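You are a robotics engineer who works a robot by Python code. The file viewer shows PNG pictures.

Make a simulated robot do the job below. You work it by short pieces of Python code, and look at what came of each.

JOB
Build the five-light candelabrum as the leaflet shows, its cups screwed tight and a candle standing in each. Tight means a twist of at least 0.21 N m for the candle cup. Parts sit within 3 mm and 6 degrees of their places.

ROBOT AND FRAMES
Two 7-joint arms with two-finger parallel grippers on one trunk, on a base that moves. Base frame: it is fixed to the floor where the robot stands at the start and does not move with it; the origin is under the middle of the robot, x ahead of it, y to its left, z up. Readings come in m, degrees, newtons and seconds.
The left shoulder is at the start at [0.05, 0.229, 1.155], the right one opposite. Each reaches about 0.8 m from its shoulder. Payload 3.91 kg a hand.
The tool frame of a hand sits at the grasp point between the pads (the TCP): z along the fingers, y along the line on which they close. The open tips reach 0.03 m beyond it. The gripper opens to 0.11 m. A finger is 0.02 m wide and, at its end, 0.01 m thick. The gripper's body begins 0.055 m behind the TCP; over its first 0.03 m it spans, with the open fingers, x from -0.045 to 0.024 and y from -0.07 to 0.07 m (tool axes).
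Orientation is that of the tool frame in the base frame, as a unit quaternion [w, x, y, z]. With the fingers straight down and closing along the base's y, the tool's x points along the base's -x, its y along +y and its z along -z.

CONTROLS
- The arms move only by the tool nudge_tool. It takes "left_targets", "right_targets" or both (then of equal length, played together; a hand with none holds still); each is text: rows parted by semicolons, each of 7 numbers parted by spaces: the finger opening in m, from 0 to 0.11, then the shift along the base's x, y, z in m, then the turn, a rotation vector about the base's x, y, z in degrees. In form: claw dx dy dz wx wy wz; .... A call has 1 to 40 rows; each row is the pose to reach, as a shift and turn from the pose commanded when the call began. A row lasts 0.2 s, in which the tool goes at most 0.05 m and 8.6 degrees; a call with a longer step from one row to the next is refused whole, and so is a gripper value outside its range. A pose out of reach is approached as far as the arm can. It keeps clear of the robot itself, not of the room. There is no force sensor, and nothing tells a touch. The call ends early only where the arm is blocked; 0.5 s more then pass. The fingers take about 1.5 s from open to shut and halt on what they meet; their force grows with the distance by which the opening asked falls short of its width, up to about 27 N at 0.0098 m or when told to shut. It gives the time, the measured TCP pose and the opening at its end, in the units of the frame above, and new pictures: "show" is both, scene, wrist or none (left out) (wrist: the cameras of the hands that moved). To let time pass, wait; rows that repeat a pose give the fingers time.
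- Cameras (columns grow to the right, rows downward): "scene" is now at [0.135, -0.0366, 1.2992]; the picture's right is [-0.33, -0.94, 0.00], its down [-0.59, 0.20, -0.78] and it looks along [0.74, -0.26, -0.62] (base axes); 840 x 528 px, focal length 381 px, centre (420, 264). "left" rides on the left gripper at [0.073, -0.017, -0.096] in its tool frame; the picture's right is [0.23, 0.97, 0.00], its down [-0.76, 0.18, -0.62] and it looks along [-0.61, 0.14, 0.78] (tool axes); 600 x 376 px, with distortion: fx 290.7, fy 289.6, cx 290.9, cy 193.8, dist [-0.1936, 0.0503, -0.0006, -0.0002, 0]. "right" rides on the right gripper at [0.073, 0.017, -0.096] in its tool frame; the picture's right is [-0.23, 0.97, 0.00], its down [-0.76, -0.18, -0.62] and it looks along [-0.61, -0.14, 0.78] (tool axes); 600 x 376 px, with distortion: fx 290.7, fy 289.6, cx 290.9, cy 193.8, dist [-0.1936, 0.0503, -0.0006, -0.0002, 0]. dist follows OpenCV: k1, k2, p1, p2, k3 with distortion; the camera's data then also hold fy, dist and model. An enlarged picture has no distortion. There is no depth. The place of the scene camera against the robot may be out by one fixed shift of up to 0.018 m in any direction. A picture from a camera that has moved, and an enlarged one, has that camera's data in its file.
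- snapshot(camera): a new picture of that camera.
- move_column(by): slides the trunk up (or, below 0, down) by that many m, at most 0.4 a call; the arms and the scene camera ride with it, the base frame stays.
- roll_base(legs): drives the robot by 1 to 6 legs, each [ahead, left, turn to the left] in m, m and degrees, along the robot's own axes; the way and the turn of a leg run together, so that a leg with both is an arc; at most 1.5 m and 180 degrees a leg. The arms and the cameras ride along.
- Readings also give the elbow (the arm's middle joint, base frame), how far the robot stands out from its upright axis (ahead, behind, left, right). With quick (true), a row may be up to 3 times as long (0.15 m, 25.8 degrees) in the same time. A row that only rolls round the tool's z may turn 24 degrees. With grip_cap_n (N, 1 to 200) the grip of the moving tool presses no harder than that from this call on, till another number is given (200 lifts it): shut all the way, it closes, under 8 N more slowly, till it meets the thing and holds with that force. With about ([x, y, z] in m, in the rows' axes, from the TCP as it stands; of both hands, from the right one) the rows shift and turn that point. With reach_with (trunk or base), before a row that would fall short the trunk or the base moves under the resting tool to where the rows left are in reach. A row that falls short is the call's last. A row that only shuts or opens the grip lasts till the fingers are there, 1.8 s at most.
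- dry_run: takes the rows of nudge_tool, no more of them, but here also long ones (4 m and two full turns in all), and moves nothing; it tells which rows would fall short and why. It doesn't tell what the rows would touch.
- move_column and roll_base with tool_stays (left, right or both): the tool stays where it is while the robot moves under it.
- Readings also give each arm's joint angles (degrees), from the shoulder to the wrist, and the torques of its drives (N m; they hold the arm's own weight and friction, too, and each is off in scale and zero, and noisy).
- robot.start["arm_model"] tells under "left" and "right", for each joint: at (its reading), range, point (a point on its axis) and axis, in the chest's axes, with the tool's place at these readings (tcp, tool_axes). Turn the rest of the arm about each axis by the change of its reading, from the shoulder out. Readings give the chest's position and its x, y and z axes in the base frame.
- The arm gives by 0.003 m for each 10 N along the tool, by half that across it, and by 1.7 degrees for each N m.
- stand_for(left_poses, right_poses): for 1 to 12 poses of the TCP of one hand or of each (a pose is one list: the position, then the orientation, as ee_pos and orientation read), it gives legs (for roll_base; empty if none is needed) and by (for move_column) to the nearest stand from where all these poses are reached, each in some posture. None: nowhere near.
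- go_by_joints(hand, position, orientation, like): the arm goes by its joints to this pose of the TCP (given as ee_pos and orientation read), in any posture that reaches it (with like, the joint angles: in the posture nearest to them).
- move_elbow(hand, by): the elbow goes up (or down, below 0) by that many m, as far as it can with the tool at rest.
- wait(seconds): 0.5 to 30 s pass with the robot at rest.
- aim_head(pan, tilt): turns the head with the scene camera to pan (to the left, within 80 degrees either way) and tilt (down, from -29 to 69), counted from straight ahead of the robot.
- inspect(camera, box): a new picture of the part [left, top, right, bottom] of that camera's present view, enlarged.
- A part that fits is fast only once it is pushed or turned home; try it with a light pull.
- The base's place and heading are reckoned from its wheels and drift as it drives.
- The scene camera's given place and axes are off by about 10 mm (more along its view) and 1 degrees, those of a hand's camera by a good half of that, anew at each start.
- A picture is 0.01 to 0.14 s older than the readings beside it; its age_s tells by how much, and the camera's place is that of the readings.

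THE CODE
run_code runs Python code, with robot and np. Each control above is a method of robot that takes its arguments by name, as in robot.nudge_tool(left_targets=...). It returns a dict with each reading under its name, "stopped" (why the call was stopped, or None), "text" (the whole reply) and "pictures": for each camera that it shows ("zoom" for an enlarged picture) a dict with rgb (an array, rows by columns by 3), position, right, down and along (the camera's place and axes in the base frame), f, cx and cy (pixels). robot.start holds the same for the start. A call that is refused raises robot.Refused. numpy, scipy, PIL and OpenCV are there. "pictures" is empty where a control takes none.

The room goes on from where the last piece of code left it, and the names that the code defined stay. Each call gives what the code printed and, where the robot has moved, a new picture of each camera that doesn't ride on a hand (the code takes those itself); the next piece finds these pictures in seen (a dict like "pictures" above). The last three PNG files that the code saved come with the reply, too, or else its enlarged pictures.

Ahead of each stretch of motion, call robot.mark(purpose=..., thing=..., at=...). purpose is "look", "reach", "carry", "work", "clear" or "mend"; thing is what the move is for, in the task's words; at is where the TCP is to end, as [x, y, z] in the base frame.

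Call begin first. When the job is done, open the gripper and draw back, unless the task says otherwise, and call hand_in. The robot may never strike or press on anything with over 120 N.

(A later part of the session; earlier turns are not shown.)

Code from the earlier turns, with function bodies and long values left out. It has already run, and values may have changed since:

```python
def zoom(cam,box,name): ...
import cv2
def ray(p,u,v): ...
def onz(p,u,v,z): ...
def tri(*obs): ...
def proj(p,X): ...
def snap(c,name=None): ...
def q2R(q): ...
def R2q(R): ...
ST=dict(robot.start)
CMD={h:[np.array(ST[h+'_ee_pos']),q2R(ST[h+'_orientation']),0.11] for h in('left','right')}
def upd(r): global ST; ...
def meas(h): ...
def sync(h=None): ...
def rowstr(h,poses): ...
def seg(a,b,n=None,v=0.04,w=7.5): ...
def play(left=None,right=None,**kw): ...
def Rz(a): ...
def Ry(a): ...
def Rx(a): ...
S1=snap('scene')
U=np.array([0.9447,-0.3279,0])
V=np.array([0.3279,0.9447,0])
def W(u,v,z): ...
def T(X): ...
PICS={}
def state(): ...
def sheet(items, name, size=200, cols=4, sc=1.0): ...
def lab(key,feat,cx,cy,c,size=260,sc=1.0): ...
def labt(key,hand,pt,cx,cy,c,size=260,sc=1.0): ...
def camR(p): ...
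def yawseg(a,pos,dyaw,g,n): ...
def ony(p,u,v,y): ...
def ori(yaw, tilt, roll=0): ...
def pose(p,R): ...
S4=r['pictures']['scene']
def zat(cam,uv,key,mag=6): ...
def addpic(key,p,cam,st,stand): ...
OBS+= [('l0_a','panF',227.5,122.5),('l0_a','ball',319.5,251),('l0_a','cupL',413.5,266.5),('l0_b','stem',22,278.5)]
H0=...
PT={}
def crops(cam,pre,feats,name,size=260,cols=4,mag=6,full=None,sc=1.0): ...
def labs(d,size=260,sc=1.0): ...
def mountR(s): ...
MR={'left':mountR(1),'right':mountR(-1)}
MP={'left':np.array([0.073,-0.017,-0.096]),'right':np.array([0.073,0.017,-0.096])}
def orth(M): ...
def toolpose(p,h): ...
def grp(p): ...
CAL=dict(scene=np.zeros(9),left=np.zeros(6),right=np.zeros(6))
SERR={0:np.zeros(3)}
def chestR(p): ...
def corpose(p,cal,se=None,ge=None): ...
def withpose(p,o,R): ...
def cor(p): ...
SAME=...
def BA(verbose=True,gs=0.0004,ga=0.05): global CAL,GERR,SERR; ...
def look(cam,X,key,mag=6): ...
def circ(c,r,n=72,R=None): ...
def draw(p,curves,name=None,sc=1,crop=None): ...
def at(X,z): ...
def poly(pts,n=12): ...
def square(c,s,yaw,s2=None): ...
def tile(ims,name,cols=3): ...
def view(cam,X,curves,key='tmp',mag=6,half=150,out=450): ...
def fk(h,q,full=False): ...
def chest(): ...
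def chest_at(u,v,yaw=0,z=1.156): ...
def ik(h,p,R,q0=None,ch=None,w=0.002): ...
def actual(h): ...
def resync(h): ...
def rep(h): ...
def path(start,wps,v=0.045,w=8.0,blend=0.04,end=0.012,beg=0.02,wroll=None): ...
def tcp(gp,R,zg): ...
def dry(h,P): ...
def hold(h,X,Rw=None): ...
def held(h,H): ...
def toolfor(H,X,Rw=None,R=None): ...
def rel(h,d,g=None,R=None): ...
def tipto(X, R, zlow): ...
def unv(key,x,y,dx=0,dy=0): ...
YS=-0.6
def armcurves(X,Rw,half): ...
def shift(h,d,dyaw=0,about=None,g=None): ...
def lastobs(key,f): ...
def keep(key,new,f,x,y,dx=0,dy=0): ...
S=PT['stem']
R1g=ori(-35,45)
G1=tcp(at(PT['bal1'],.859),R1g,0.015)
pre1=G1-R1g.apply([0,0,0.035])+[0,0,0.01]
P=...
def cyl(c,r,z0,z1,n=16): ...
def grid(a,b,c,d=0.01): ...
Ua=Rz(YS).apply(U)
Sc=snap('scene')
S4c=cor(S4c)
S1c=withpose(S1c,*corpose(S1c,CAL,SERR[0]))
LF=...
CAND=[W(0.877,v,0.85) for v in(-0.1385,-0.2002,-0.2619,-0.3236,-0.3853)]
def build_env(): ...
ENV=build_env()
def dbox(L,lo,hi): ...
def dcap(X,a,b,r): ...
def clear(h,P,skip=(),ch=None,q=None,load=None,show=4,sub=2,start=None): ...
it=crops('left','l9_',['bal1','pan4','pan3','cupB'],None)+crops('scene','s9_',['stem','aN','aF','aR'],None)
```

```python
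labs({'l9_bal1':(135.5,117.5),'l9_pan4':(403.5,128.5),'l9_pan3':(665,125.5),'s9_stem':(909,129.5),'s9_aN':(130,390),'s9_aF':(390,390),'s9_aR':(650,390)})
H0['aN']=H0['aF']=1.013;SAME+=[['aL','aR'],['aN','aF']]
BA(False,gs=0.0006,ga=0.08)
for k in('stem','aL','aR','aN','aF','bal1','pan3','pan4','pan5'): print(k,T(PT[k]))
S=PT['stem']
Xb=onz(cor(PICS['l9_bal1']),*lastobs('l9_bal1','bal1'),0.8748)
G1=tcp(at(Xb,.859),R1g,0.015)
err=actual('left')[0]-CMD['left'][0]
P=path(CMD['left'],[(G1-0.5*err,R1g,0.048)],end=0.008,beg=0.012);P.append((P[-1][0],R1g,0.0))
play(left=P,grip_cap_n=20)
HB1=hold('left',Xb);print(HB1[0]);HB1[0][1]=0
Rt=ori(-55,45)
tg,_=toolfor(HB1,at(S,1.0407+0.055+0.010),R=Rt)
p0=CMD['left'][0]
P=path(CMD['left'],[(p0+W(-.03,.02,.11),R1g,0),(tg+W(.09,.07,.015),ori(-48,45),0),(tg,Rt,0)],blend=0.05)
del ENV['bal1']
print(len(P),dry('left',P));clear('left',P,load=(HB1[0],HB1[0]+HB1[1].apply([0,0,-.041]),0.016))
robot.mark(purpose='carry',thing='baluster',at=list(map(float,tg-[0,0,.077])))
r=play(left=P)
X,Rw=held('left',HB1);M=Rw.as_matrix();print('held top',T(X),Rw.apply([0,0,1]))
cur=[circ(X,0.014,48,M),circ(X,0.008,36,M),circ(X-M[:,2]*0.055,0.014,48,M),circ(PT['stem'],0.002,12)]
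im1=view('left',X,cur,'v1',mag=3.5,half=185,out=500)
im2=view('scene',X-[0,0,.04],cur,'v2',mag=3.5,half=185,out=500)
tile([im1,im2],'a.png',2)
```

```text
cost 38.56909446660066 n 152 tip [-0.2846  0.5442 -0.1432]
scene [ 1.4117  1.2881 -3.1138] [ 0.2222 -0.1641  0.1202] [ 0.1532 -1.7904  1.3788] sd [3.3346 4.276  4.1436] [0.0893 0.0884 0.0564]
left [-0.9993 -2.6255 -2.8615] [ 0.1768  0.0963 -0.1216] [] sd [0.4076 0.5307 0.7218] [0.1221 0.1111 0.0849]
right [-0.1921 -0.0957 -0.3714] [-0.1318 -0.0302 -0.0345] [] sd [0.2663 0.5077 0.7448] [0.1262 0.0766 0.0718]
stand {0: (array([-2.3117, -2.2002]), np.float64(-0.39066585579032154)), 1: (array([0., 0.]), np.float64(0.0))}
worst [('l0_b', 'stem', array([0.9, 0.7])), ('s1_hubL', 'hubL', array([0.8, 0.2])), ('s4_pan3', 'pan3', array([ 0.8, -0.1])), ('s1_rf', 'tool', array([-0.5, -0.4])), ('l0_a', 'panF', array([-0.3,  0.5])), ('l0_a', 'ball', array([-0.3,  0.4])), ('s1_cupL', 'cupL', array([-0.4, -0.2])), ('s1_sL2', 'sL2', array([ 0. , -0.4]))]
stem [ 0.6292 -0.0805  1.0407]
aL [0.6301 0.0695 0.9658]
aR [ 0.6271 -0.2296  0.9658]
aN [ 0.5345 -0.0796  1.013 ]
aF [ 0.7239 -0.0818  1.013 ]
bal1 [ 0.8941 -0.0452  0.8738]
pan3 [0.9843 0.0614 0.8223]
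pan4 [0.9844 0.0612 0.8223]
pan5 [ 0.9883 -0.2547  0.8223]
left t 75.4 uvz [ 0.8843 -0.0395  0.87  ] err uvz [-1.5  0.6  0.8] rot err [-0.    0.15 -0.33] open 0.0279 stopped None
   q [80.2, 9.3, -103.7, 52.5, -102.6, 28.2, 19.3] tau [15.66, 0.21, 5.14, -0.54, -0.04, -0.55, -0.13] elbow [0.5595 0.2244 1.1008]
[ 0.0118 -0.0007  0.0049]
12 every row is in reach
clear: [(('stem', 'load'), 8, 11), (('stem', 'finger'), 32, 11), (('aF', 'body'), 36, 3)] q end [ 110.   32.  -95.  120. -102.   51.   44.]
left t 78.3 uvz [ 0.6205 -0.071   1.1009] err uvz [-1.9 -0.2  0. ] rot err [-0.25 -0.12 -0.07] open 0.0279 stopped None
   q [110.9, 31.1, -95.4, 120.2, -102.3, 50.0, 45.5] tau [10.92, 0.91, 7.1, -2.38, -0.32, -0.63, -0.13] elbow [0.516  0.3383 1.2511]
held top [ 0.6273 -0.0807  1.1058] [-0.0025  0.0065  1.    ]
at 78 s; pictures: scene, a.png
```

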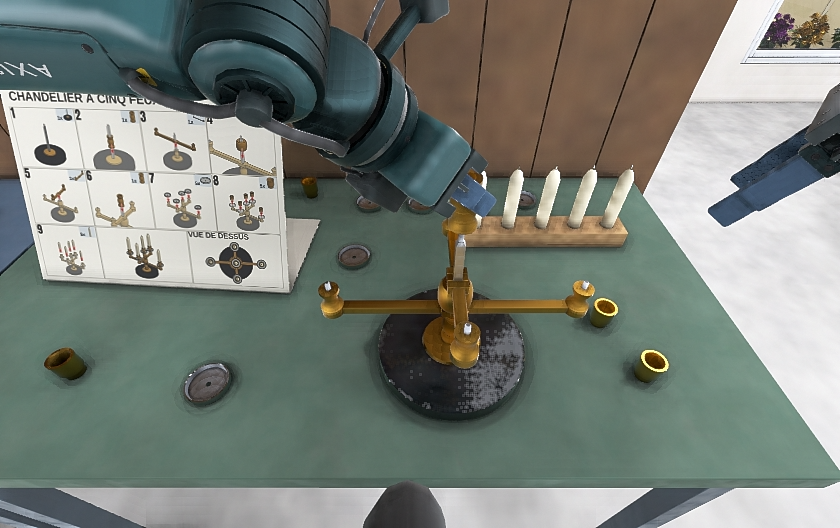

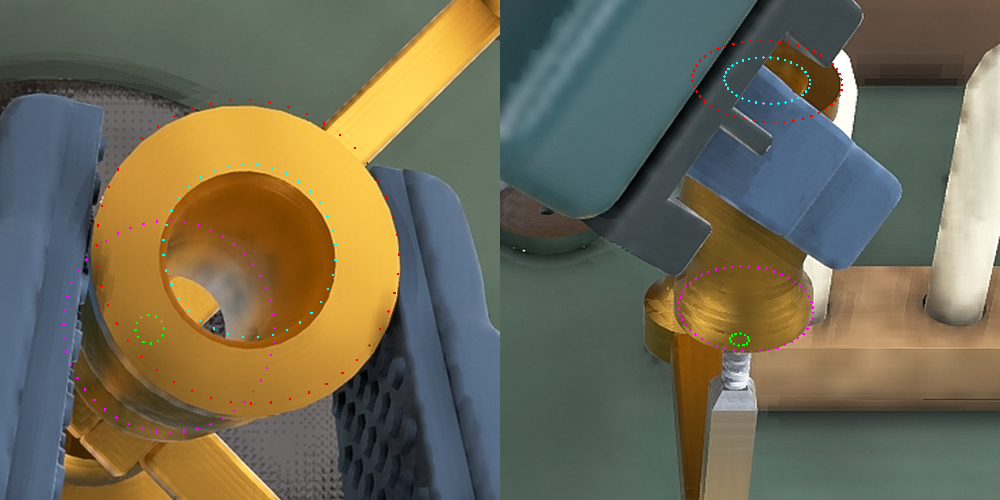

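```python
OBS=[(k,('pan3' if f=='pan4' else f),u,v) for k,f,u,v in OBS if k!='l9_pan4']
PT['pan4']=at(PT['pan4r'],.8223);ENV['pan4']=cyl(PT['pan4'],.0275,.82,.829,24);print(T(PT['pan4']))
P=[rel('left',W(0.0013,-0.0002,-z)) for z in(0.004,0.010,0.017,0.024,0.032,0.043,0.056,0.067,0.073,0.0762)]
r=play(left=P)
X,Rw=held('left',HB1);M=Rw.as_matrix();print('held top',T(X),Rw.apply([0,0,1]))
cur=[circ(X,0.014,48,M),circ(X,0.008,36,M),circ(X-M[:,2]*0.055,0.014,48,M),circ(PT['stem'],0.002,12)]
im1=view('left',X,cur,'v1',mag=3.5,half=185,out=500)
im2=view('scene',X-[0,0,.03],cur,'v2',mag=3.5,half=185,out=500)
tile([im1,im2],'a.png',2)
```

```text
[ 0.9793 -0.0449  0.8223]
left t 80.6 uvz [ 0.6224 -0.0712  1.0245] err uvz [-1.3 -0.2 -0.1] rot err [-0.33 -0.09 -0.02] open 0.0279 stopped None
   q [101.5, 30.5, -101.3, 121.9, -119.1, 46.5, 52.2] tau [10.82, 1.55, 6.68, 0.17, -0.16, -0.22, -0.03] elbow [0.5291 0.338  1.2084]
held top [ 0.6292 -0.0809  1.0294] [-0.0017  0.0076  1.    ]
at 81 s; pictures: scene, a.png
```

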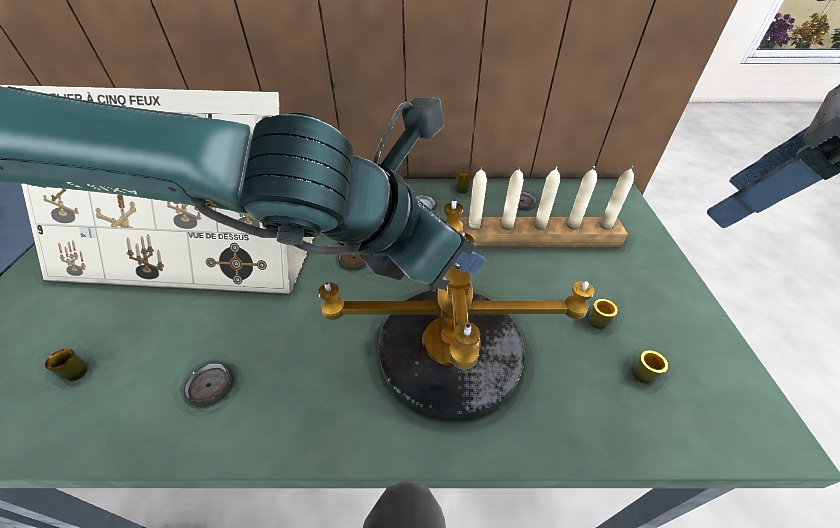

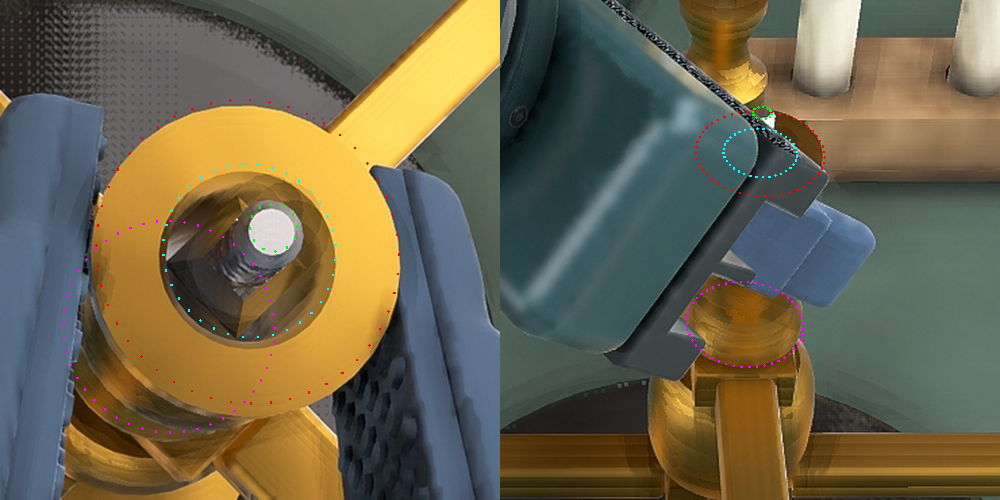

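```python
robot.mark(purpose='clear',thing='baluster',at=list(map(float,CMD['left'][0]+W(-.03,.045,.055))))
play(left=[rel('left',W(0,0,-0.0003),0.05)])
ENV['stem']=np.concatenate([ENV['stem'],cyl(S,0.014,.974,1.029)])
def pangrip(X,R,zlow=0.8213,back=0.004):
    f=R.apply([0,0,1]);f[2]=0;f/=np.linalg.norm(f)
    return tipto(np.asarray(X)-back*f,R,zlow)
Rp=ori(-35,25)
Gp=pangrip(PT['panF'],Rp)
robot.mark(purpose='reach',thing='drip pan',at=list(map(float,Gp)))
P=path(CMD['left'],[rel('left',W(-.03,.045,.055),0.06),(Gp+W(0,-.04,.17),ori(-40,30),0.078),(Gp+[0,0,.03],Rp,0.078)],blend=0.05)
print(len(P),dry('left',P));clear('left',P,skip=('panF',))
r=play(left=P)
it=crops('left','l10_',['panF'],None)+crops('scene','s10_',['stem'],None)
im1=view('left',PT['panF'],[circ(at(PT['panF'],.8288),.0275),circ(PT['panF'],.0035,16)],'v1',mag=2,half=185,out=520)
im2=view('scene',at(S,1.0),[circ(at(S,1.0285),.014,48),circ(S,.002,16)],'v2',mag=4,half=185,out=520)
tile([im1,im2],'b.png',2);sheet(it,'a.png',size=260,cols=2)
```

```text
left t 81.6 uvz [ 0.6221 -0.0711  1.026 ] err uvz [-1.6 -0.1  1.6] rot err [-0.21 -0.1  -0.11] open 0.05 stopped None
   q [101.5, 30.7, -101.3, 122.0, -119.1, 46.5, 52.1] tau [11.08, 0.99, 6.45, -1.06, -0.27, -0.38, -0.1] elbow [0.5268 0.3371 1.2096]
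13 every row is in reach
clear: [(('stem', 'finger'), 11, 0), (('bars', 'finger'), 31, 0), (('aN', 'finger'), 39, 0)] q end [  95.   83. -117.  131. -113.   49.   20.]
left t 84.7 uvz [0.5756 0.249  0.8838] err uvz [-0.5  1.2  1.1] rot err [-0.3  -0.23 -0.33] open 0.0785 stopped None
   q [92.6, 83.4, -115.2, 130.9, -113.5, 48.6, 19.3] tau [5.61, -0.38, 4.9, 1.21, -0.13, -0.39, -0.03] elbow [0.3123 0.5026 1.1517]
at 85 s; pictures: scene, b.png, a.png
```

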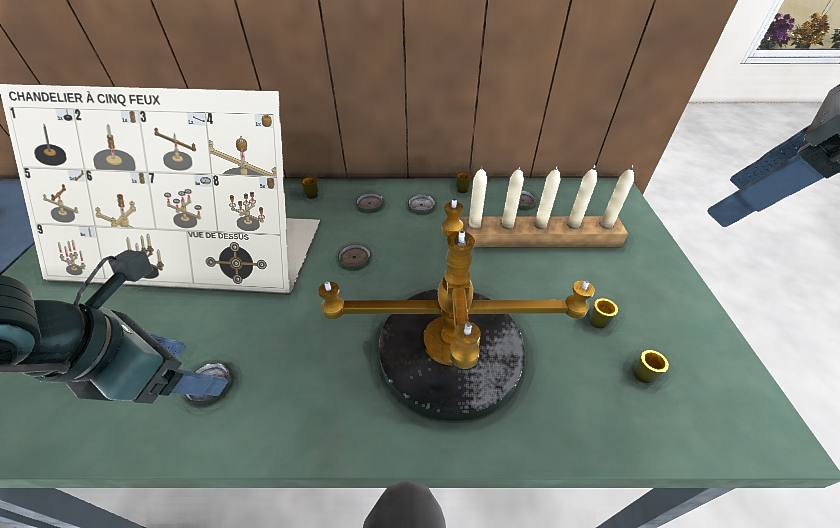

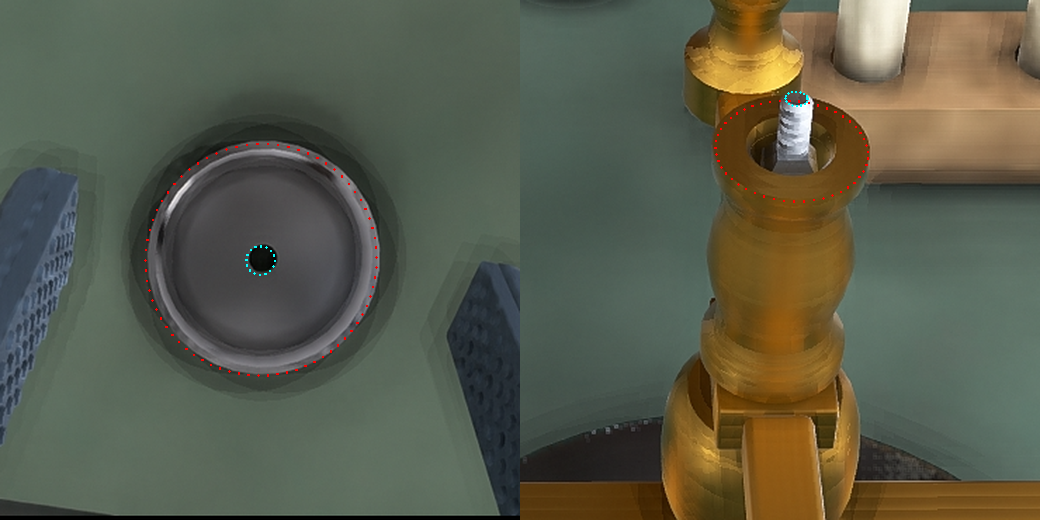

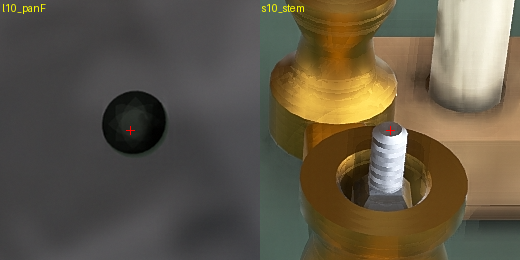

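```python
labs({'l10_panF':(134.5,122.5)})
def grab(h,G,R,gopen,cap,k=0.5):
    err=actual(h)[0]-CMD[h][0]
    P=path(CMD[h],[(G-k*err,R,gopen)],end=0.006,beg=0.012);P.append((P[-1][0],R,0.0))
    play(**{h:P},grip_cap_n=cap)
    a,Ra=actual(h);print('low corner',T(a+Ra.apply([-.01,0,.03])))
def pancur(X,Rw,stud):
    M=Rw.as_matrix();return [circ(X+M[:,2]*.0065,.0275,72,M),circ(X,.0035,20,M),circ(stud,.002,12),circ(X-M[:,2]*.0023,.0275,72,M)]
def panview(h,H,stud):
    X,Rw=held(h,H);print('pan',T(X),'stud',T(stud),'diff',T(stud-X)*1000,Rw.apply([0,0,1]))
    cur=pancur(X,Rw,stud)
    im1=view(h,X,[cur[1],cur[2]],'v1',mag=6,half=100,out=400)
    im0=view(h,X,cur,'v0',mag=2,half=185,out=400)
    im2=view('scene',X,cur,'v2',mag=3.5,half=185,out=400)
    tile([im1,im0,im2],'a.png',3);return X,Rw
Xp=onz(cor(PICS['l10_panF']),*lastobs('l10_panF','panF'),0.8223)
grab('left',pangrip(Xp,Rp),Rp,0.072,12)
HP=hold('left',Xp);print(HP[0]);HP[0][1]=0;del ENV['panF']
Rt=ori(-65,25)
tg,_=toolfor(HP,PT['aN']+[0,0,0.0023+0.006],R=Rt)
p0=CMD['left'][0]
P=path(CMD['left'],[(p0+W(-.02,-.03,.14),ori(-40,25),0),(tg+W(-.005,.09,.025),ori(-60,25),0),(tg,Rt,0)],blend=0.05,beg=0.012)
print(len(P),dry('left',P));clear('left',P,load=(HP[0],HP[0],0.0275))
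robot.mark(purpose='carry',thing='drip pan',at=list(map(float,tg-[0,0,.0165])))
r=play(left=P)
X,Rw=panview('left',HP,PT['aN'])
```

```text
left t 87.3 uvz [0.5757 0.2479 0.8529] err uvz [-1.2  1.5  0.7] rot err [-0.2   0.3  -0.23] open 0.0555 stopped None
   q [90.2, 79.8, -119.8, 127.9, -119.2, 43.5, 23.3] tau [6.32, 0.14, 4.97, 1.09, -0.11, -0.39, -0.05] elbow [0.3314 0.4999 1.1504]
low corner [0.5785 0.2457 0.8215]
[-0.0048 -0.      0.0315]
14 every row is in reach
clear: [(('aN', 'load'), -19, 13), (('aN', 'finger'), 11, 13), (('bars', 'load'), 20, 13)] q end [112.  24. -96. 126. -88.  61.  40.]
left t 90.5 uvz [ 0.5313 -0.0736  1.0512] err uvz [ 0.6 -2.1 -0.7] rot err [ 0.27  0.2  -0.18] open 0.0555 stopped None
   q [114.0, 22.5, -97.4, 124.3, -86.0, 59.6, 39.6] tau [9.88, 1.82, 6.16, -1.91, -0.19, -0.34, -0.05] elbow [0.5252 0.2956 1.2736]
pan [ 0.535  -0.0816  1.0206] stud [ 0.5345 -0.0796  1.013 ] diff [-0.5127  1.9831 -7.5788] [-0.0043 -0.0039  1.    ]
at 91 s; pictures: scene, a.png
```

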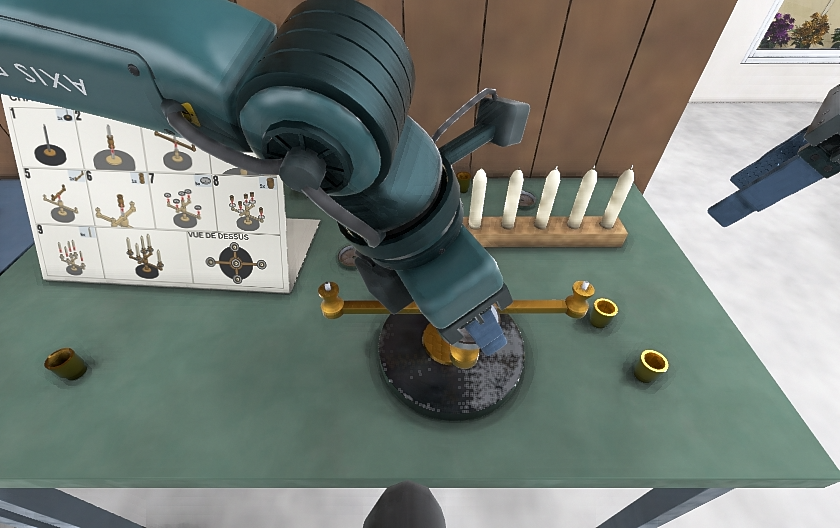

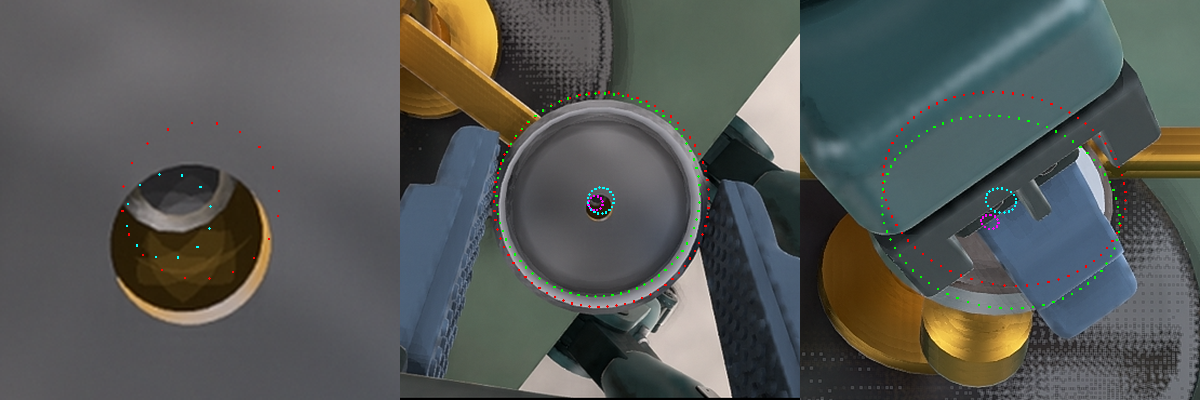

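```python
def offset(h,H,hole,studpx,studz,key='v1'):
    pv=cor(PICS[key]);X,Rw=held(h,H)
    Xh=onz(pv,*unv(key,*hole),X[2]);Xt=onz(pv,*unv(key,*studpx),studz)
    print('hole',T(Xh),'stud',T(Xt),'d',T(Xt-Xh)*1000)
    return hold(h,Xh,Rw),Xt-Xh
HP,d=offset('left',HP,(191,244),(176,171),1.013)
dd=at(d,0)
r=play(left=[rel('left',dd*0.8+[0,0,-.001]),rel('left',dd+[0,0,-.003])])
X,Rw=panview('left',HP,PT['aN'])
```

```text
hole [ 0.5342 -0.0798  1.0206] stud [ 0.5355 -0.0815  1.013 ] d [ 1.2696 -1.7039 -7.5788]
left t 91.3 uvz [ 0.5317 -0.0737  1.049 ] err uvz [-0.3 -0.5  0.1] rot err [ 0.17  0.16 -0.07] open 0.0555 stopped None
   q [113.6, 22.2, -97.7, 124.2, -86.6, 59.4, 39.8] tau [9.93, 0.98, 5.81, -1.89, -0.25, -0.36, -0.03] elbow [0.5266 0.292  1.2695]
pan [ 0.5345 -0.0799  1.0183] stud [ 0.5345 -0.0796  1.013 ] diff [-0.0636  0.2954 -5.3435] [-0.0044 -0.002   1.    ]
at 91 s; pictures: scene, a.png
```

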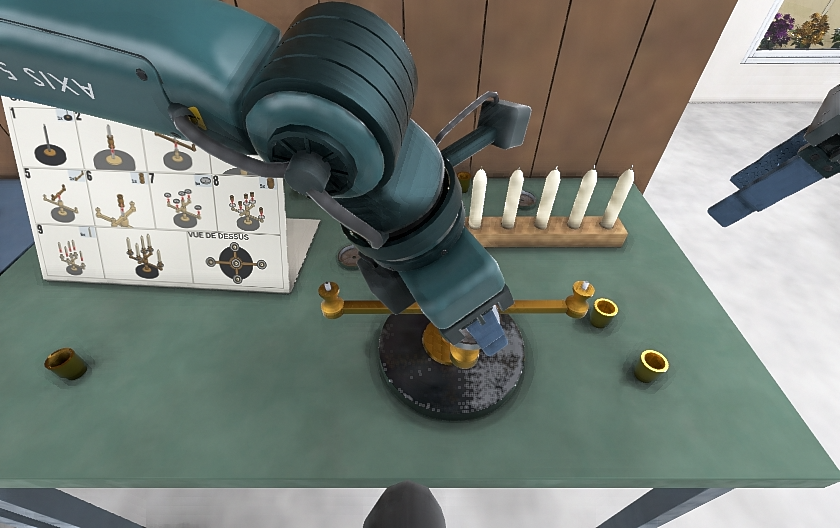

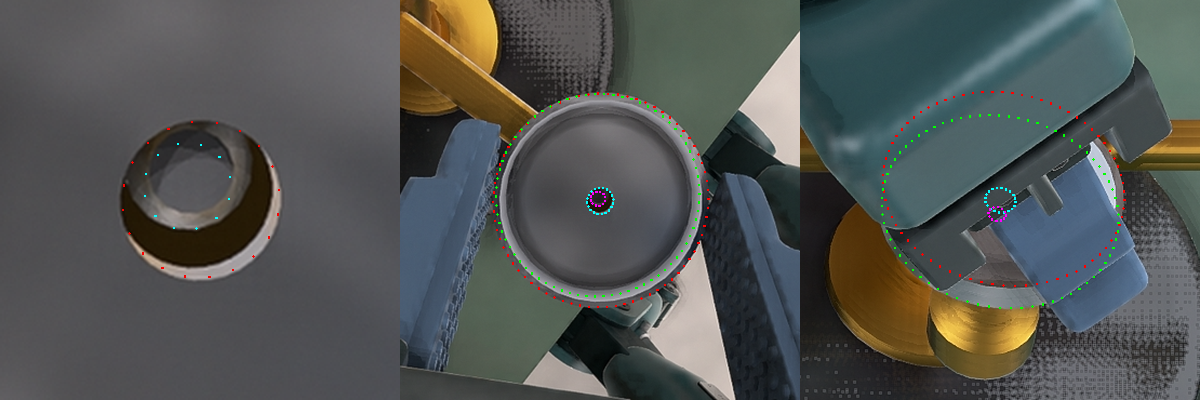

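```python
HP,d=offset('left',HP,(201,200),(191,171),1.013)
dd=at(d,0)
r=play(left=[rel('left',dd+[0,0,-z]) for z in(.003,.006,.009,.0115,.0128)])
X,Rw=panview('left',HP,PT['aN'])
```

```text
hole [ 0.5345 -0.0799  1.0183] stud [ 0.5348 -0.0803  1.013 ] d [ 0.2347 -0.3747 -5.3435]
left t 92.5 uvz [ 0.5313 -0.0739  1.0367] err uvz [-0.9 -0.3  0.6] rot err [ 0.26  0.22 -0.08] open 0.0555 stopped None
   q [112.4, 22.0, -99.0, 124.6, -89.0, 58.5, 40.7] tau [10.01, 1.08, 5.84, -1.75, -0.24, -0.36, -0.04] elbow [0.527  0.2917 1.2622]
pan [ 0.5342 -0.08    1.0061] stud [ 0.5345 -0.0796  1.013 ] diff [0.2773 0.4353 6.9148] [-0.0039 -0.0039  1.    ]
at 93 s; pictures: scene, a.png
```

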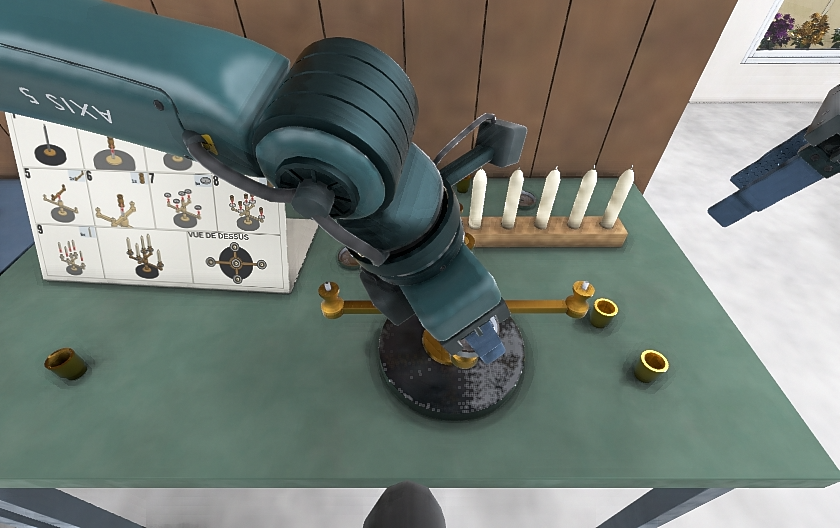

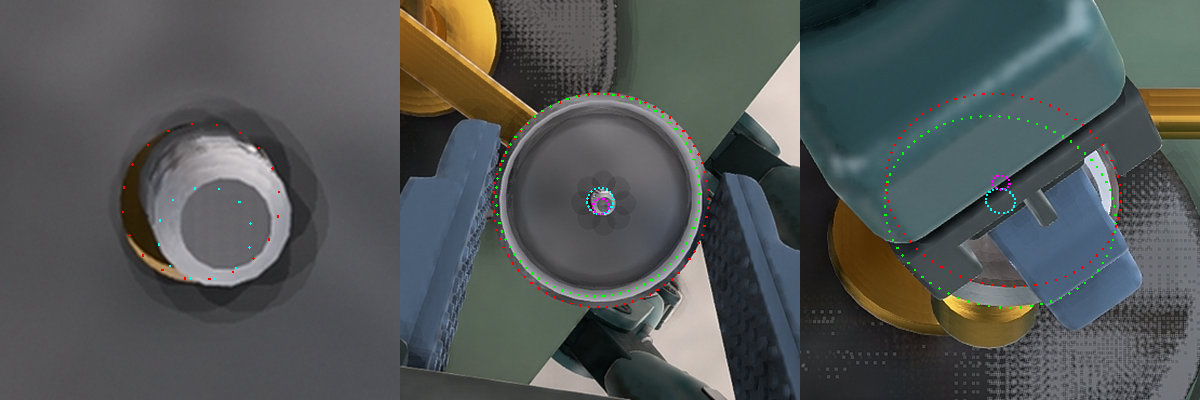

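```python
def addpan(k): ENV['pan_'+k]=cyl(PT[k],.0275,PT[k][2]-.0105,PT[k][2]-.001,24)
robot.mark(purpose='clear',thing='drip pan',at=list(map(float,CMD['left'][0]+W(-.005,.015,.05))))
play(left=[rel('left',W(0,0,-0.0008)),rel('left',W(0,0,-0.0008),0.075)])
addpan('aN')
Rp=ori(-25,25)
Gp=pangrip(PT['pan2'],Rp)
robot.mark(purpose='reach',thing='drip pan',at=list(map(float,Gp)))
P=path(CMD['left'],[rel('left',W(-.003,.012,.05)),(W(.64,.08,1.08),ori(-45,25),0.078),(Gp+W(-.02,0,.14),Rp,0.078),(Gp+[0,0,.03],Rp,0.078)],blend=0.04)
print(len(P),dry('left',P));clear('left',P+[(Gp,Rp,.07)],skip=('pan2',),show=8)
```

```text
left t 93.2 uvz [ 0.5315 -0.0735  1.0359] err uvz [-0.7  0.1  0.7] rot err [ 0.38  0.17 -0.1 ] open 0.0748 stopped None
   q [112.3, 21.9, -99.1, 124.6, -89.2, 58.4, 40.8] tau [10.19, 1.46, 5.61, -1.84, -0.16, -0.27, -0.07] elbow [0.5335 0.29   1.2637]
14 every row is in reach
clear: [(('leaflet', 'body'), 0, 13), (('pan_aN', 'finger'), 9, 0), (('leaflet', 'finger'), 19, 12), (('aN', 'finger'), 26, 0), (('stem', 'finger'), 33, 0), (('leaflet', 'box'), 36, 14), (('leaflet', 'wrist'), 39, 14)] q end [  90.   26. -111.   75.  -98.   47.   31.]
at 93 s; pictures: scene
```

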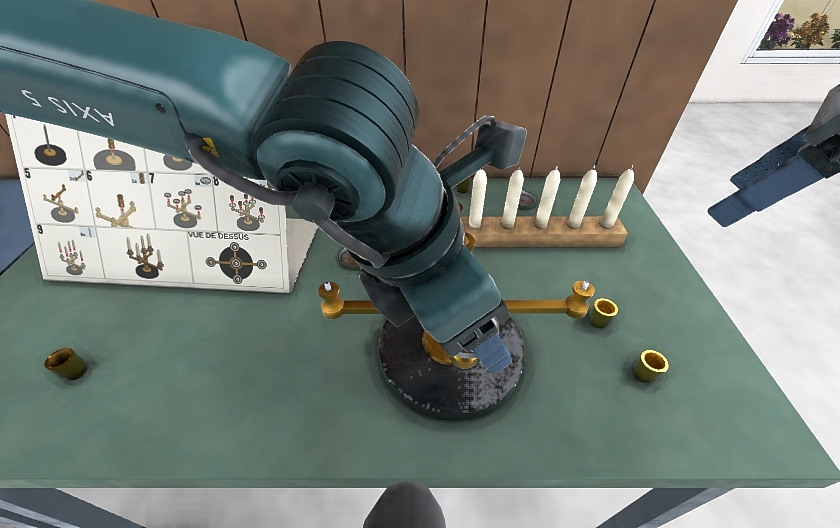

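```python
for yw,tl in((0,25),(15,25),(25,25),(35,25),(45,25),(20,30)):
    R=ori(yw,tl);G=pangrip(PT['pan2'],R);print(yw,tl,end=' ');clear('left',[(G,R,.078)],skip=('pan2',),show=5)
```

```text
0 25 clear: [(('leaflet', 'body'), 15, 0), (('leaflet', 'finger'), 33, 0), (('leaflet', 'cam'), 40, 0)] q end [  90.   20. -115.   74. -108.   53.   65.]
15 25 clear: [(('leaflet', 'body'), 20, 0), (('leaflet', 'cam'), 35, 0), (('leaflet', 'finger'), 38, 0)] q end [  90.   16. -115.   70. -108.   59.   81.]
25 25 clear: [(('leaflet', 'body'), 26, 0), (('leaflet', 'cam'), 32, 0), (('leaflet', 'finger'), 37, 0)] q end [  90.   13. -116.   67. -107.   63.   90.]
35 25 clear: [(('leaflet', 'cam'), 31, 0), (('leaflet', 'body'), 36, 0)] q end [  89.   10. -117.   63. -105.   67.   97.]
45 25 clear: [(('leaflet', 'cam'), 31, 0), (('aF', 'wrist'), 36, 0)] q end [  89.    7. -117.   57. -102.   71.  104.]
20 30 clear: [(('leaflet', 'body'), 26, 0), (('leaflet', 'finger'), 38, 0), (('leaflet', 'cam'), 39, 0)] q end [  89.   15. -115.   73. -116.   62.   92.]
at 93 s; pictures: none, as the robot has not moved
```

```python
Rp=ori(20,28)
Gp=pangrip(PT['pan2'],Rp)
robot.mark(purpose='reach',thing='drip pan',at=list(map(float,Gp)))
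P=path(CMD['left'],[rel('left',W(-.003,.012,.05)),(W(.66,.06,1.085),ori(-20,26),0.078),(Gp+W(-.02,-.005,.14),Rp,0.078),(Gp+[0,0,.03],Rp,0.078)],blend=0.04)
print(len(P),dry('left',P));clear('left',P+[(Gp,Rp,.07)],skip=('pan2',),show=6)
r=play(left=P)
it=crops('left','l11_',['pan2'],None)+crops('scene','s11_',['aN'],None)
im2=view('scene',PT['aN'],[circ(PT['aN']-[0,0,.0015],.0275,48),circ(PT['aN'],.002,16)],'v2',mag=3,half=185,out=520)
im2.save('b.png');sheet(it,'a.png',size=260,cols=2);snap('left','c.png');
```

```text
17 every row is in reach
clear: [(('pan_aN', 'finger'), 9, 0), (('leaflet', 'body'), 25, 17), (('aN', 'finger'), 26, 0), (('stem', 'finger'), 33, 0), (('leaflet', 'finger'), 36, 13), (('leaflet', 'cam'), 36, 17)] q end [  93.   15. -119.   73. -109.   60.   90.]
left t 97.1 uvz [0.8121 0.0757 0.8821] err uvz [-1.7  2.2 -0.4] rot err [ 0.03  0.11 -0.23] open 0.0777 stopped None
   q [95.0, 15.5, -119.0, 74.9, -108.3, 61.4, 89.9] tau [15.09, 0.92, 5.07, -1.33, -0.38, -0.05, 0.0] elbow [0.5611 0.2619 1.1764]
at 97 s; pictures: scene, b.png, a.png, c.png
```

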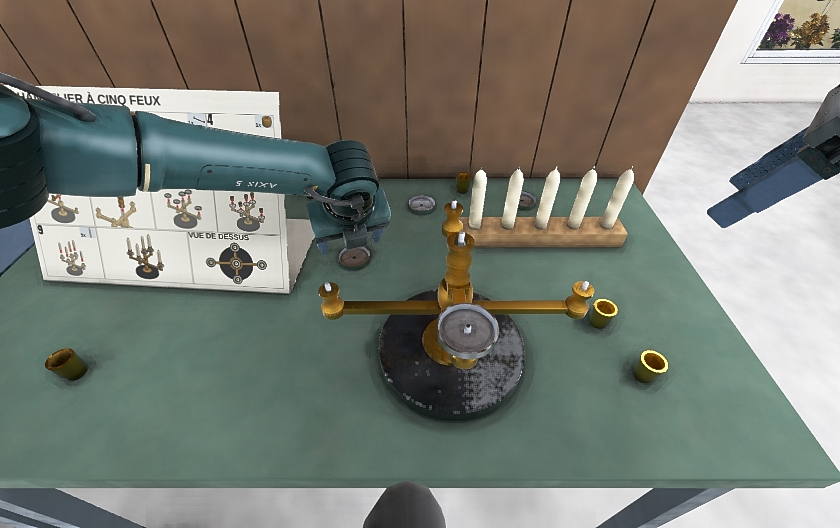

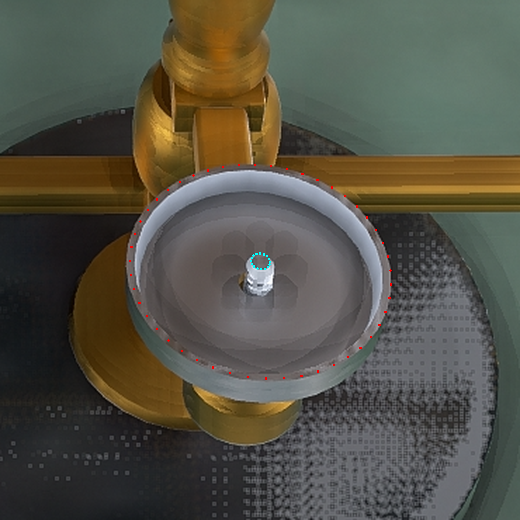

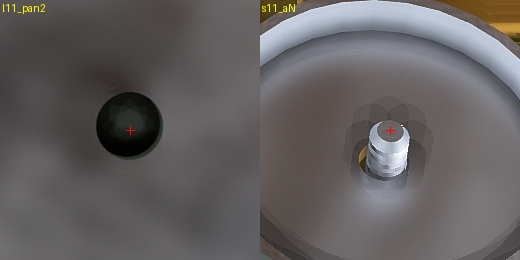

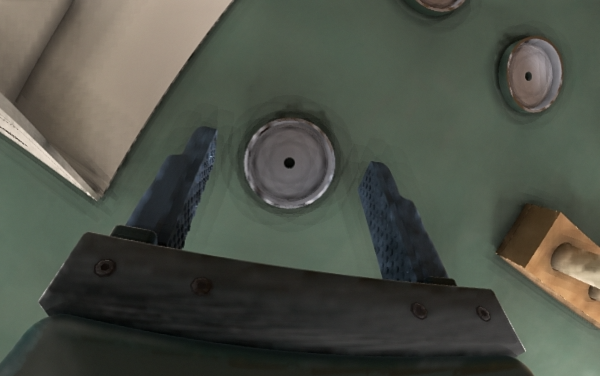

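```python
def darkhole(h,X,key):
    p=look(h,X,key,6);c=proj(p,X);g=cv2.GaussianBlur(p['rgb'].astype(np.float32).mean(2),(0,0),1.5)
    yy,xx=np.mgrid[:g.shape[0],:g.shape[1]];rr=np.hypot(xx-c[0],yy-c[1])
    bg=np.median(g[(rr>70)&(rr<100)]);lo=np.percentile(g[rr<80],3)
    m=((g<lo+0.62*(bg-lo))&(rr<95)).astype(np.uint8)
    cs,_=cv2.findContours(m,cv2.RETR_EXTERNAL,cv2.CHAIN_APPROX_NONE);cn=max(cs,key=cv2.contourArea)
    (u,v),ax,an=cv2.fitEllipse(cv2.convexHull(cn));u+=.5;v+=.5
    Y=onz(p,u,v,X[2]);print('hole px',round(u,1),round(v,1),'dia mm',np.array(ax)*np.linalg.norm(Y-p['position'])/p['f']*1000,'moved',T(Y-X)*1000)
    return Y
labs({'l11_pan2':(129.5,125.5)})
it=crops('left','l11_',['pan4'],None)
Xp=darkhole('left',at(PT['pan2'],.8223),'t')
Y4=darkhole('left',at(PT['pan4'],.8223),'t');print(T(Y4));PT['pan4']=Y4
grab('left',pangrip(Xp,Rp),Rp,0.072,12)
HP=hold('left',darkhole('left',Xp,'t'));print(HP[0]);del ENV['pan2']
Rt=ori(-15,28)
tg,_=toolfor(HP,PT['aL']+[0,0,0.0023+0.005],R=Rt)
p0=CMD['left'][0]
P=path(CMD['left'],[(p0+W(-.03,-.005,.13),Rp,0),(tg+W(.06,0,.03),ori(-10,28),0),(tg,Rt,0)],blend=0.05,beg=0.012,end=0.008)
print(len(P),dry('left',P));clear('left',P)
robot.mark(purpose='carry',thing='drip pan',at=list(map(float,tg-[0,0,.0155])))
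r=play(left=P)
X,Rw=panview('left',HP,PT['aL'])
```

```text
hole px 292.8 178.1 dia mm [ 7.4234 10.8855] moved [0.9585 1.8216 0.    ]
hole px 294.0 200.2 dia mm [ 8.9094 11.2335] moved [-2.2917  0.8087  0.    ]
[ 0.977  -0.0441  0.8223]
left t 100.0 uvz [0.8141 0.0738 0.8537] err uvz [-1.5 -0.4  1.1] rot err [-0.1   0.18 -0.32] open 0.0547 stopped None
   q [91.4, 14.1, -119.7, 71.7, -110.2, 59.1, 90.5] tau [15.07, -0.01, 4.87, -1.57, -0.28, 0.03, -0.08] elbow [0.5614 0.2526 1.1526]
low corner [0.8189 0.0755 0.8225]
hole px 298.8 204.1 dia mm [7.1964 9.9236] moved [-0.8604 -0.5089  0.    ]
[-0.0063 -0.0011  0.0322]
12 every row is in reach
clear: [(('aL', 'finger'), 10, 11), (('leaflet', 'body'), 24, 0), (('leaflet', 'cam'), 36, 0)] q end [ 115.   40. -113.  128. -107.   65.   79.]
left t 103.0 uvz [0.6207 0.0708 1.0049] err uvz [ 0.1 -0.1  0.4] rot err [-0.12 -0.1  -0.21] open 0.0547 stopped None
   q [115.7, 39.6, -113.7, 129.3, -107.6, 65.1, 79.9] tau [9.91, -1.26, 5.58, -1.81, -0.4, -0.09, -0.05] elbow [0.4859 0.3809 1.257 ]
pan [0.6302 0.0694 0.9736] stud [0.6301 0.0695 0.9658] diff [-0.1312  0.1586 -7.7386] [-0.0042  0.0042  1.    ]
at 103 s; pictures: scene, a.png
```

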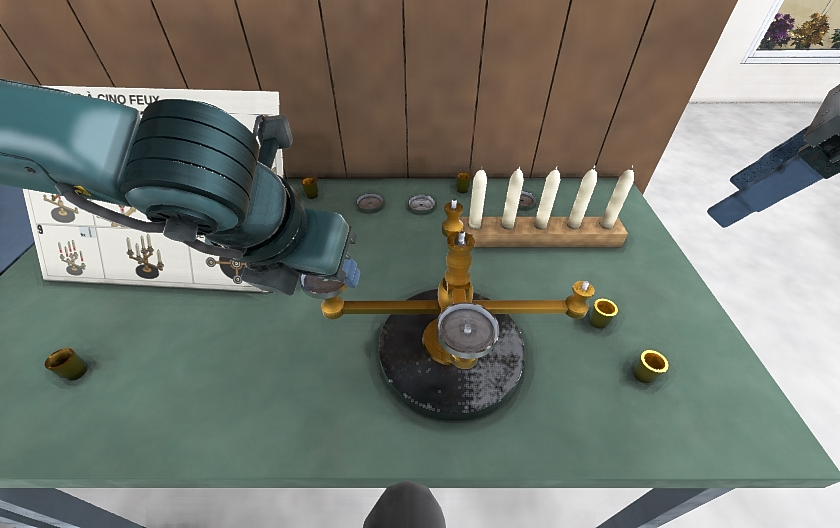

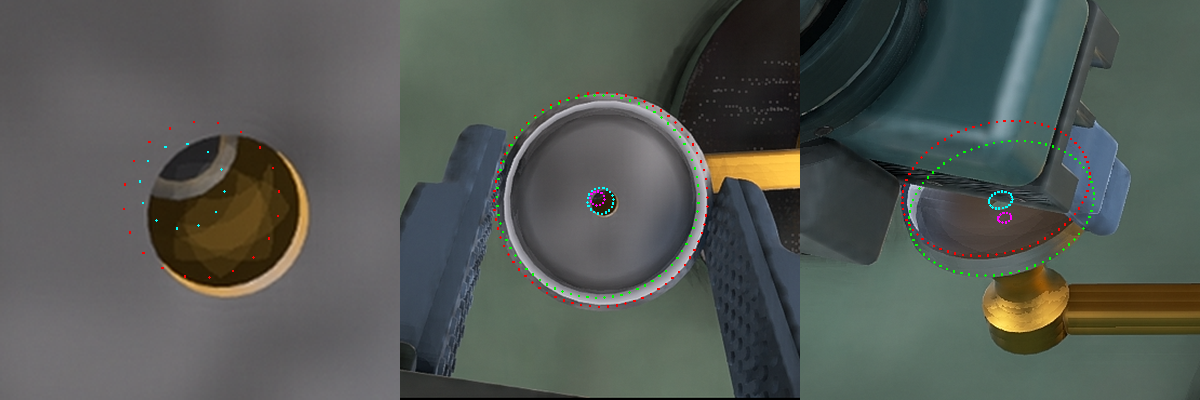

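```python
HP,d=offset('left',HP,(228,216),(177,138),0.9658)
dd=at(d,0)
r=play(left=[rel('left',dd*0.8+[0,0,-.001]),rel('left',dd+[0,0,-.003])])
X,Rw=panview('left',HP,PT['aL'])
```

```text
hole [0.6294 0.0682 0.9736] stud [0.6324 0.0696 0.9658] d [ 2.9321  1.3896 -7.7595]
left t 103.7 uvz [0.623  0.0727 1.0025] err uvz [-0.5  0.4  1. ] rot err [-0.15  0.03 -0.14] open 0.0547 stopped None
   q [115.3, 39.9, -114.0, 128.8, -107.9, 64.7, 79.4] tau [10.16, -0.02, 5.6, -1.17, -0.43, -0.16, -0.02] elbow [0.486  0.38   1.2535]
pan [0.6317 0.0701 0.9711] stud [0.6301 0.0695 0.9658] diff [-1.6071 -0.5606 -5.2804] [-0.0018  0.004   1.    ]
at 104 s; pictures: scene, a.png
```

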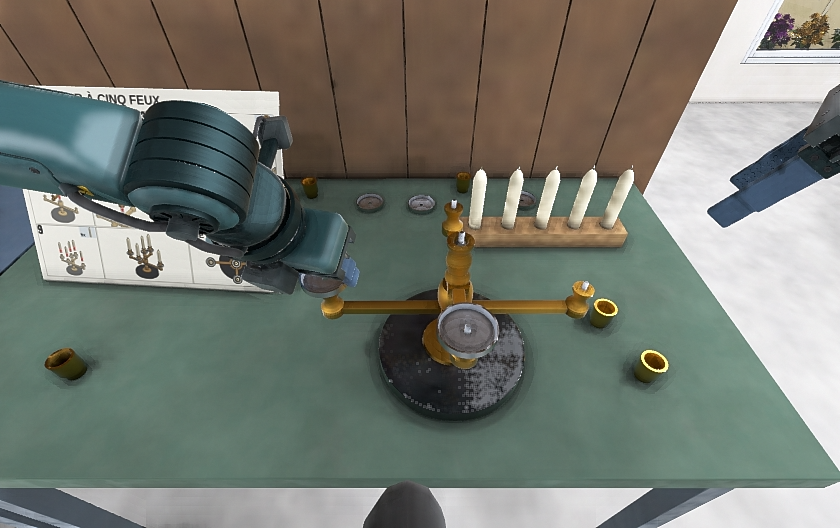

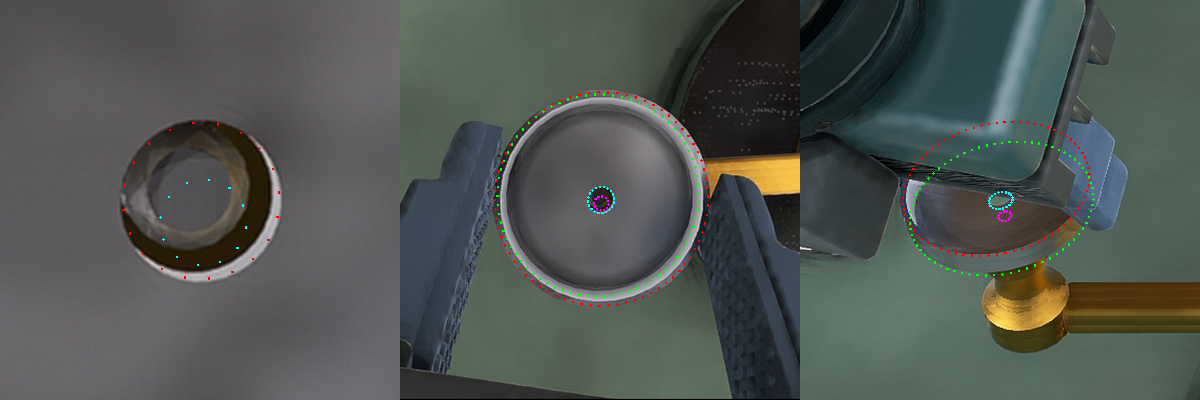

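```python
keep('v1','l12_aL','aL',189,189)
HP,d=offset('left',HP,(201,201),(189,189),0.9658)
dd=at(d,0)
r=play(left=[rel('left',dd+[0,0,-z]) for z in(.003,.006,.009,.0115,.0132)])
X,Rw=panview('left',HP,PT['aL'])
```

```text
hole [0.6317 0.0701 0.9711] stud [0.6317 0.0701 0.9658] d [-0.0222 -0.0105 -5.3013]
left t 105.2 uvz [0.623  0.0731 0.9877] err uvz [-0.6  0.8 -0.6] rot err [-0.09  0.03 -0.19] open 0.0539 stopped None
   q [113.4, 39.7, -114.8, 128.9, -110.6, 64.2, 80.6] tau [10.55, -0.99, 5.62, -1.34, -0.36, -0.04, -0.08] elbow [0.4878 0.3792 1.2477]
pan [0.6317 0.0705 0.9563] stud [0.6301 0.0695 0.9658] diff [-1.5564 -0.9468  9.5367] [-0.0022  0.003   1.    ]
at 105 s; pictures: scene, a.png
```

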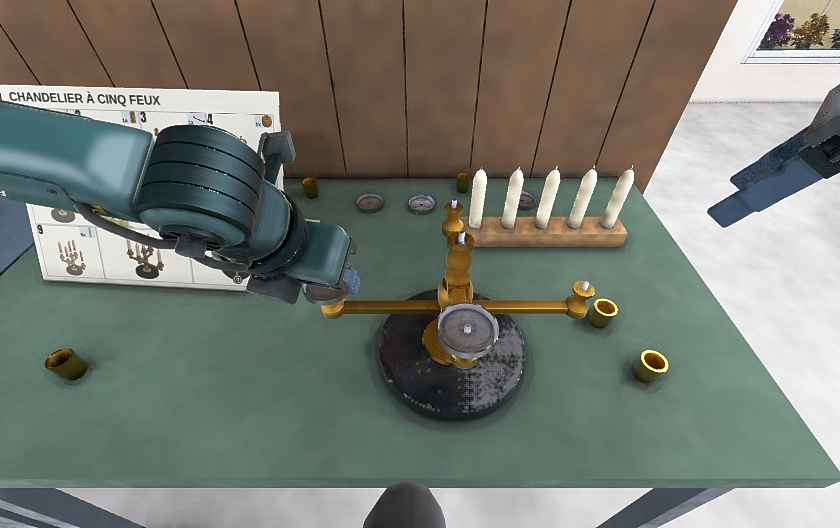

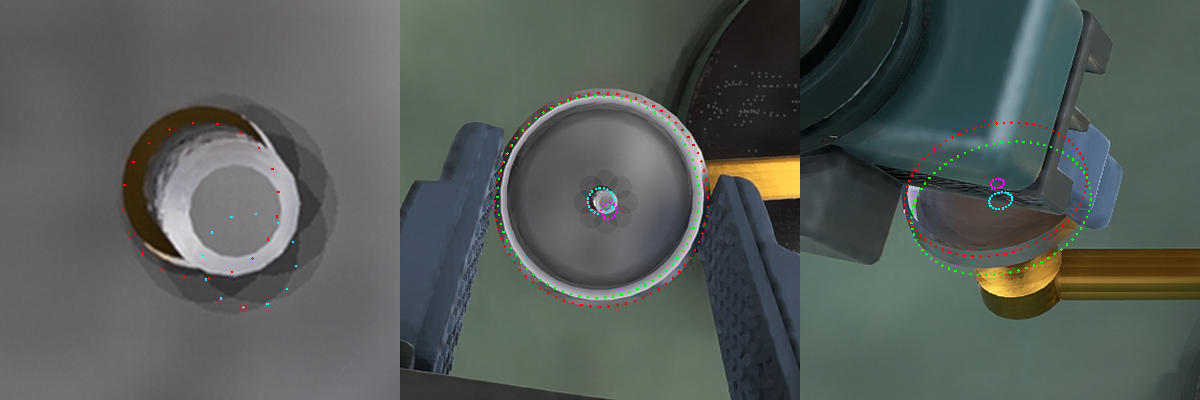

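```python
keep('v1','l13_aL','aL',234,211)
robot.mark(purpose='clear',thing='drip pan',at=list(map(float,W(.61,.09,1.09))))
play(left=[rel('left',[0,0,0],0.075)])
addpan('aL')
P=path(CMD['left'],[rel('left',W(-.005,0,.045)),(W(.61,.09,1.09),ori(-10,22),0.078)],blend=0.03)
clear('left',P)
play(left=P)
Lx=snap('left','a.png');Rx_=snap('right','b.png')
BA(False,gs=0.0007,ga=0.08)
for k in('stem','aL','aR','aN','aF'): print(k,T(PT[k]))
```

```text
left t 106.0 uvz [0.623  0.0731 0.9877] err uvz [-0.6  0.8 -0.6] rot err [-0.09  0.03 -0.19] open 0.0748 stopped None
   q [113.4, 39.7, -114.8, 128.9, -110.6, 64.2, 80.6] tau [10.11, -0.59, 5.39, -1.2, -0.31, -0.07, -0.07] elbow [0.4878 0.3792 1.2477]
clear: [(('pan_aL', 'finger'), 10, 0), (('aL', 'finger'), 26, 0)] q end [ 124.   42. -106.  125.  -86.   75.   72.]
left t 108.5 uvz [0.6098 0.0911 1.0886] err uvz [-0.1  1.1 -1.4] rot err [ 0.04  0.18 -0.17] open 0.0779 stopped None
   q [125.6, 42.3, -105.9, 124.3, -84.3, 75.5, 71.2] tau [9.15, -2.01, 5.08, -2.75, -0.3, -0.17, -0.11] elbow [0.4562 0.3911 1.2909]
cost 37.93907962737944 n 159 tip [-0.3091  0.5329 -0.1563]
scene [ 1.7594  1.2073 -3.103 ] [ 0.2194 -0.1759  0.1183] [ 0.2493 -1.6565  1.2439] sd [3.3734 4.3221 4.2083] [0.0897 0.0879 0.0572]
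left [-0.9965 -2.541  -2.8606] [ 0.1904  0.0935 -0.1179] [] sd [0.4144 0.5269 0.7391] [0.1255 0.1156 0.0864]
right [-0.1916 -0.0318 -0.2982] [-0.1096 -0.0266 -0.0428] [] sd [0.2702 0.5117 0.7674] [0.1287 0.0784 0.0727]
stand {0: (array([-2.2313, -2.2995]), np.float64(-0.38417143348050276)), 1: (array([0., 0.]), np.float64(0.0))}
worst [('l0_b', 'stem', array([0.7, 0.5])), ('s1_hubL', 'hubL', array([0.8, 0.2])), ('s4_pan3', 'pan3', array([ 0.8, -0.1])), ('s1_rf', 'tool', array([-0.4, -0.4])), ('l0_a', 'panF', array([-0.3,  0.4])), ('l0_a', 'ball', array([-0.3,  0.4])), ('s1_cupL', 'cupL', array([-0.4, -0.2])), ('s1_sL2', 'sL2', array([ 0.1, -0.4]))]
stem [ 0.6292 -0.0806  1.0407]
aL [0.6317 0.0699 0.9641]
aR [ 0.6287 -0.2306  0.9641]
aN [ 0.5346 -0.0797  1.013 ]
aF [ 0.7239 -0.0819  1.013 ]
at 109 s; pictures: scene, a.png, b.png
```

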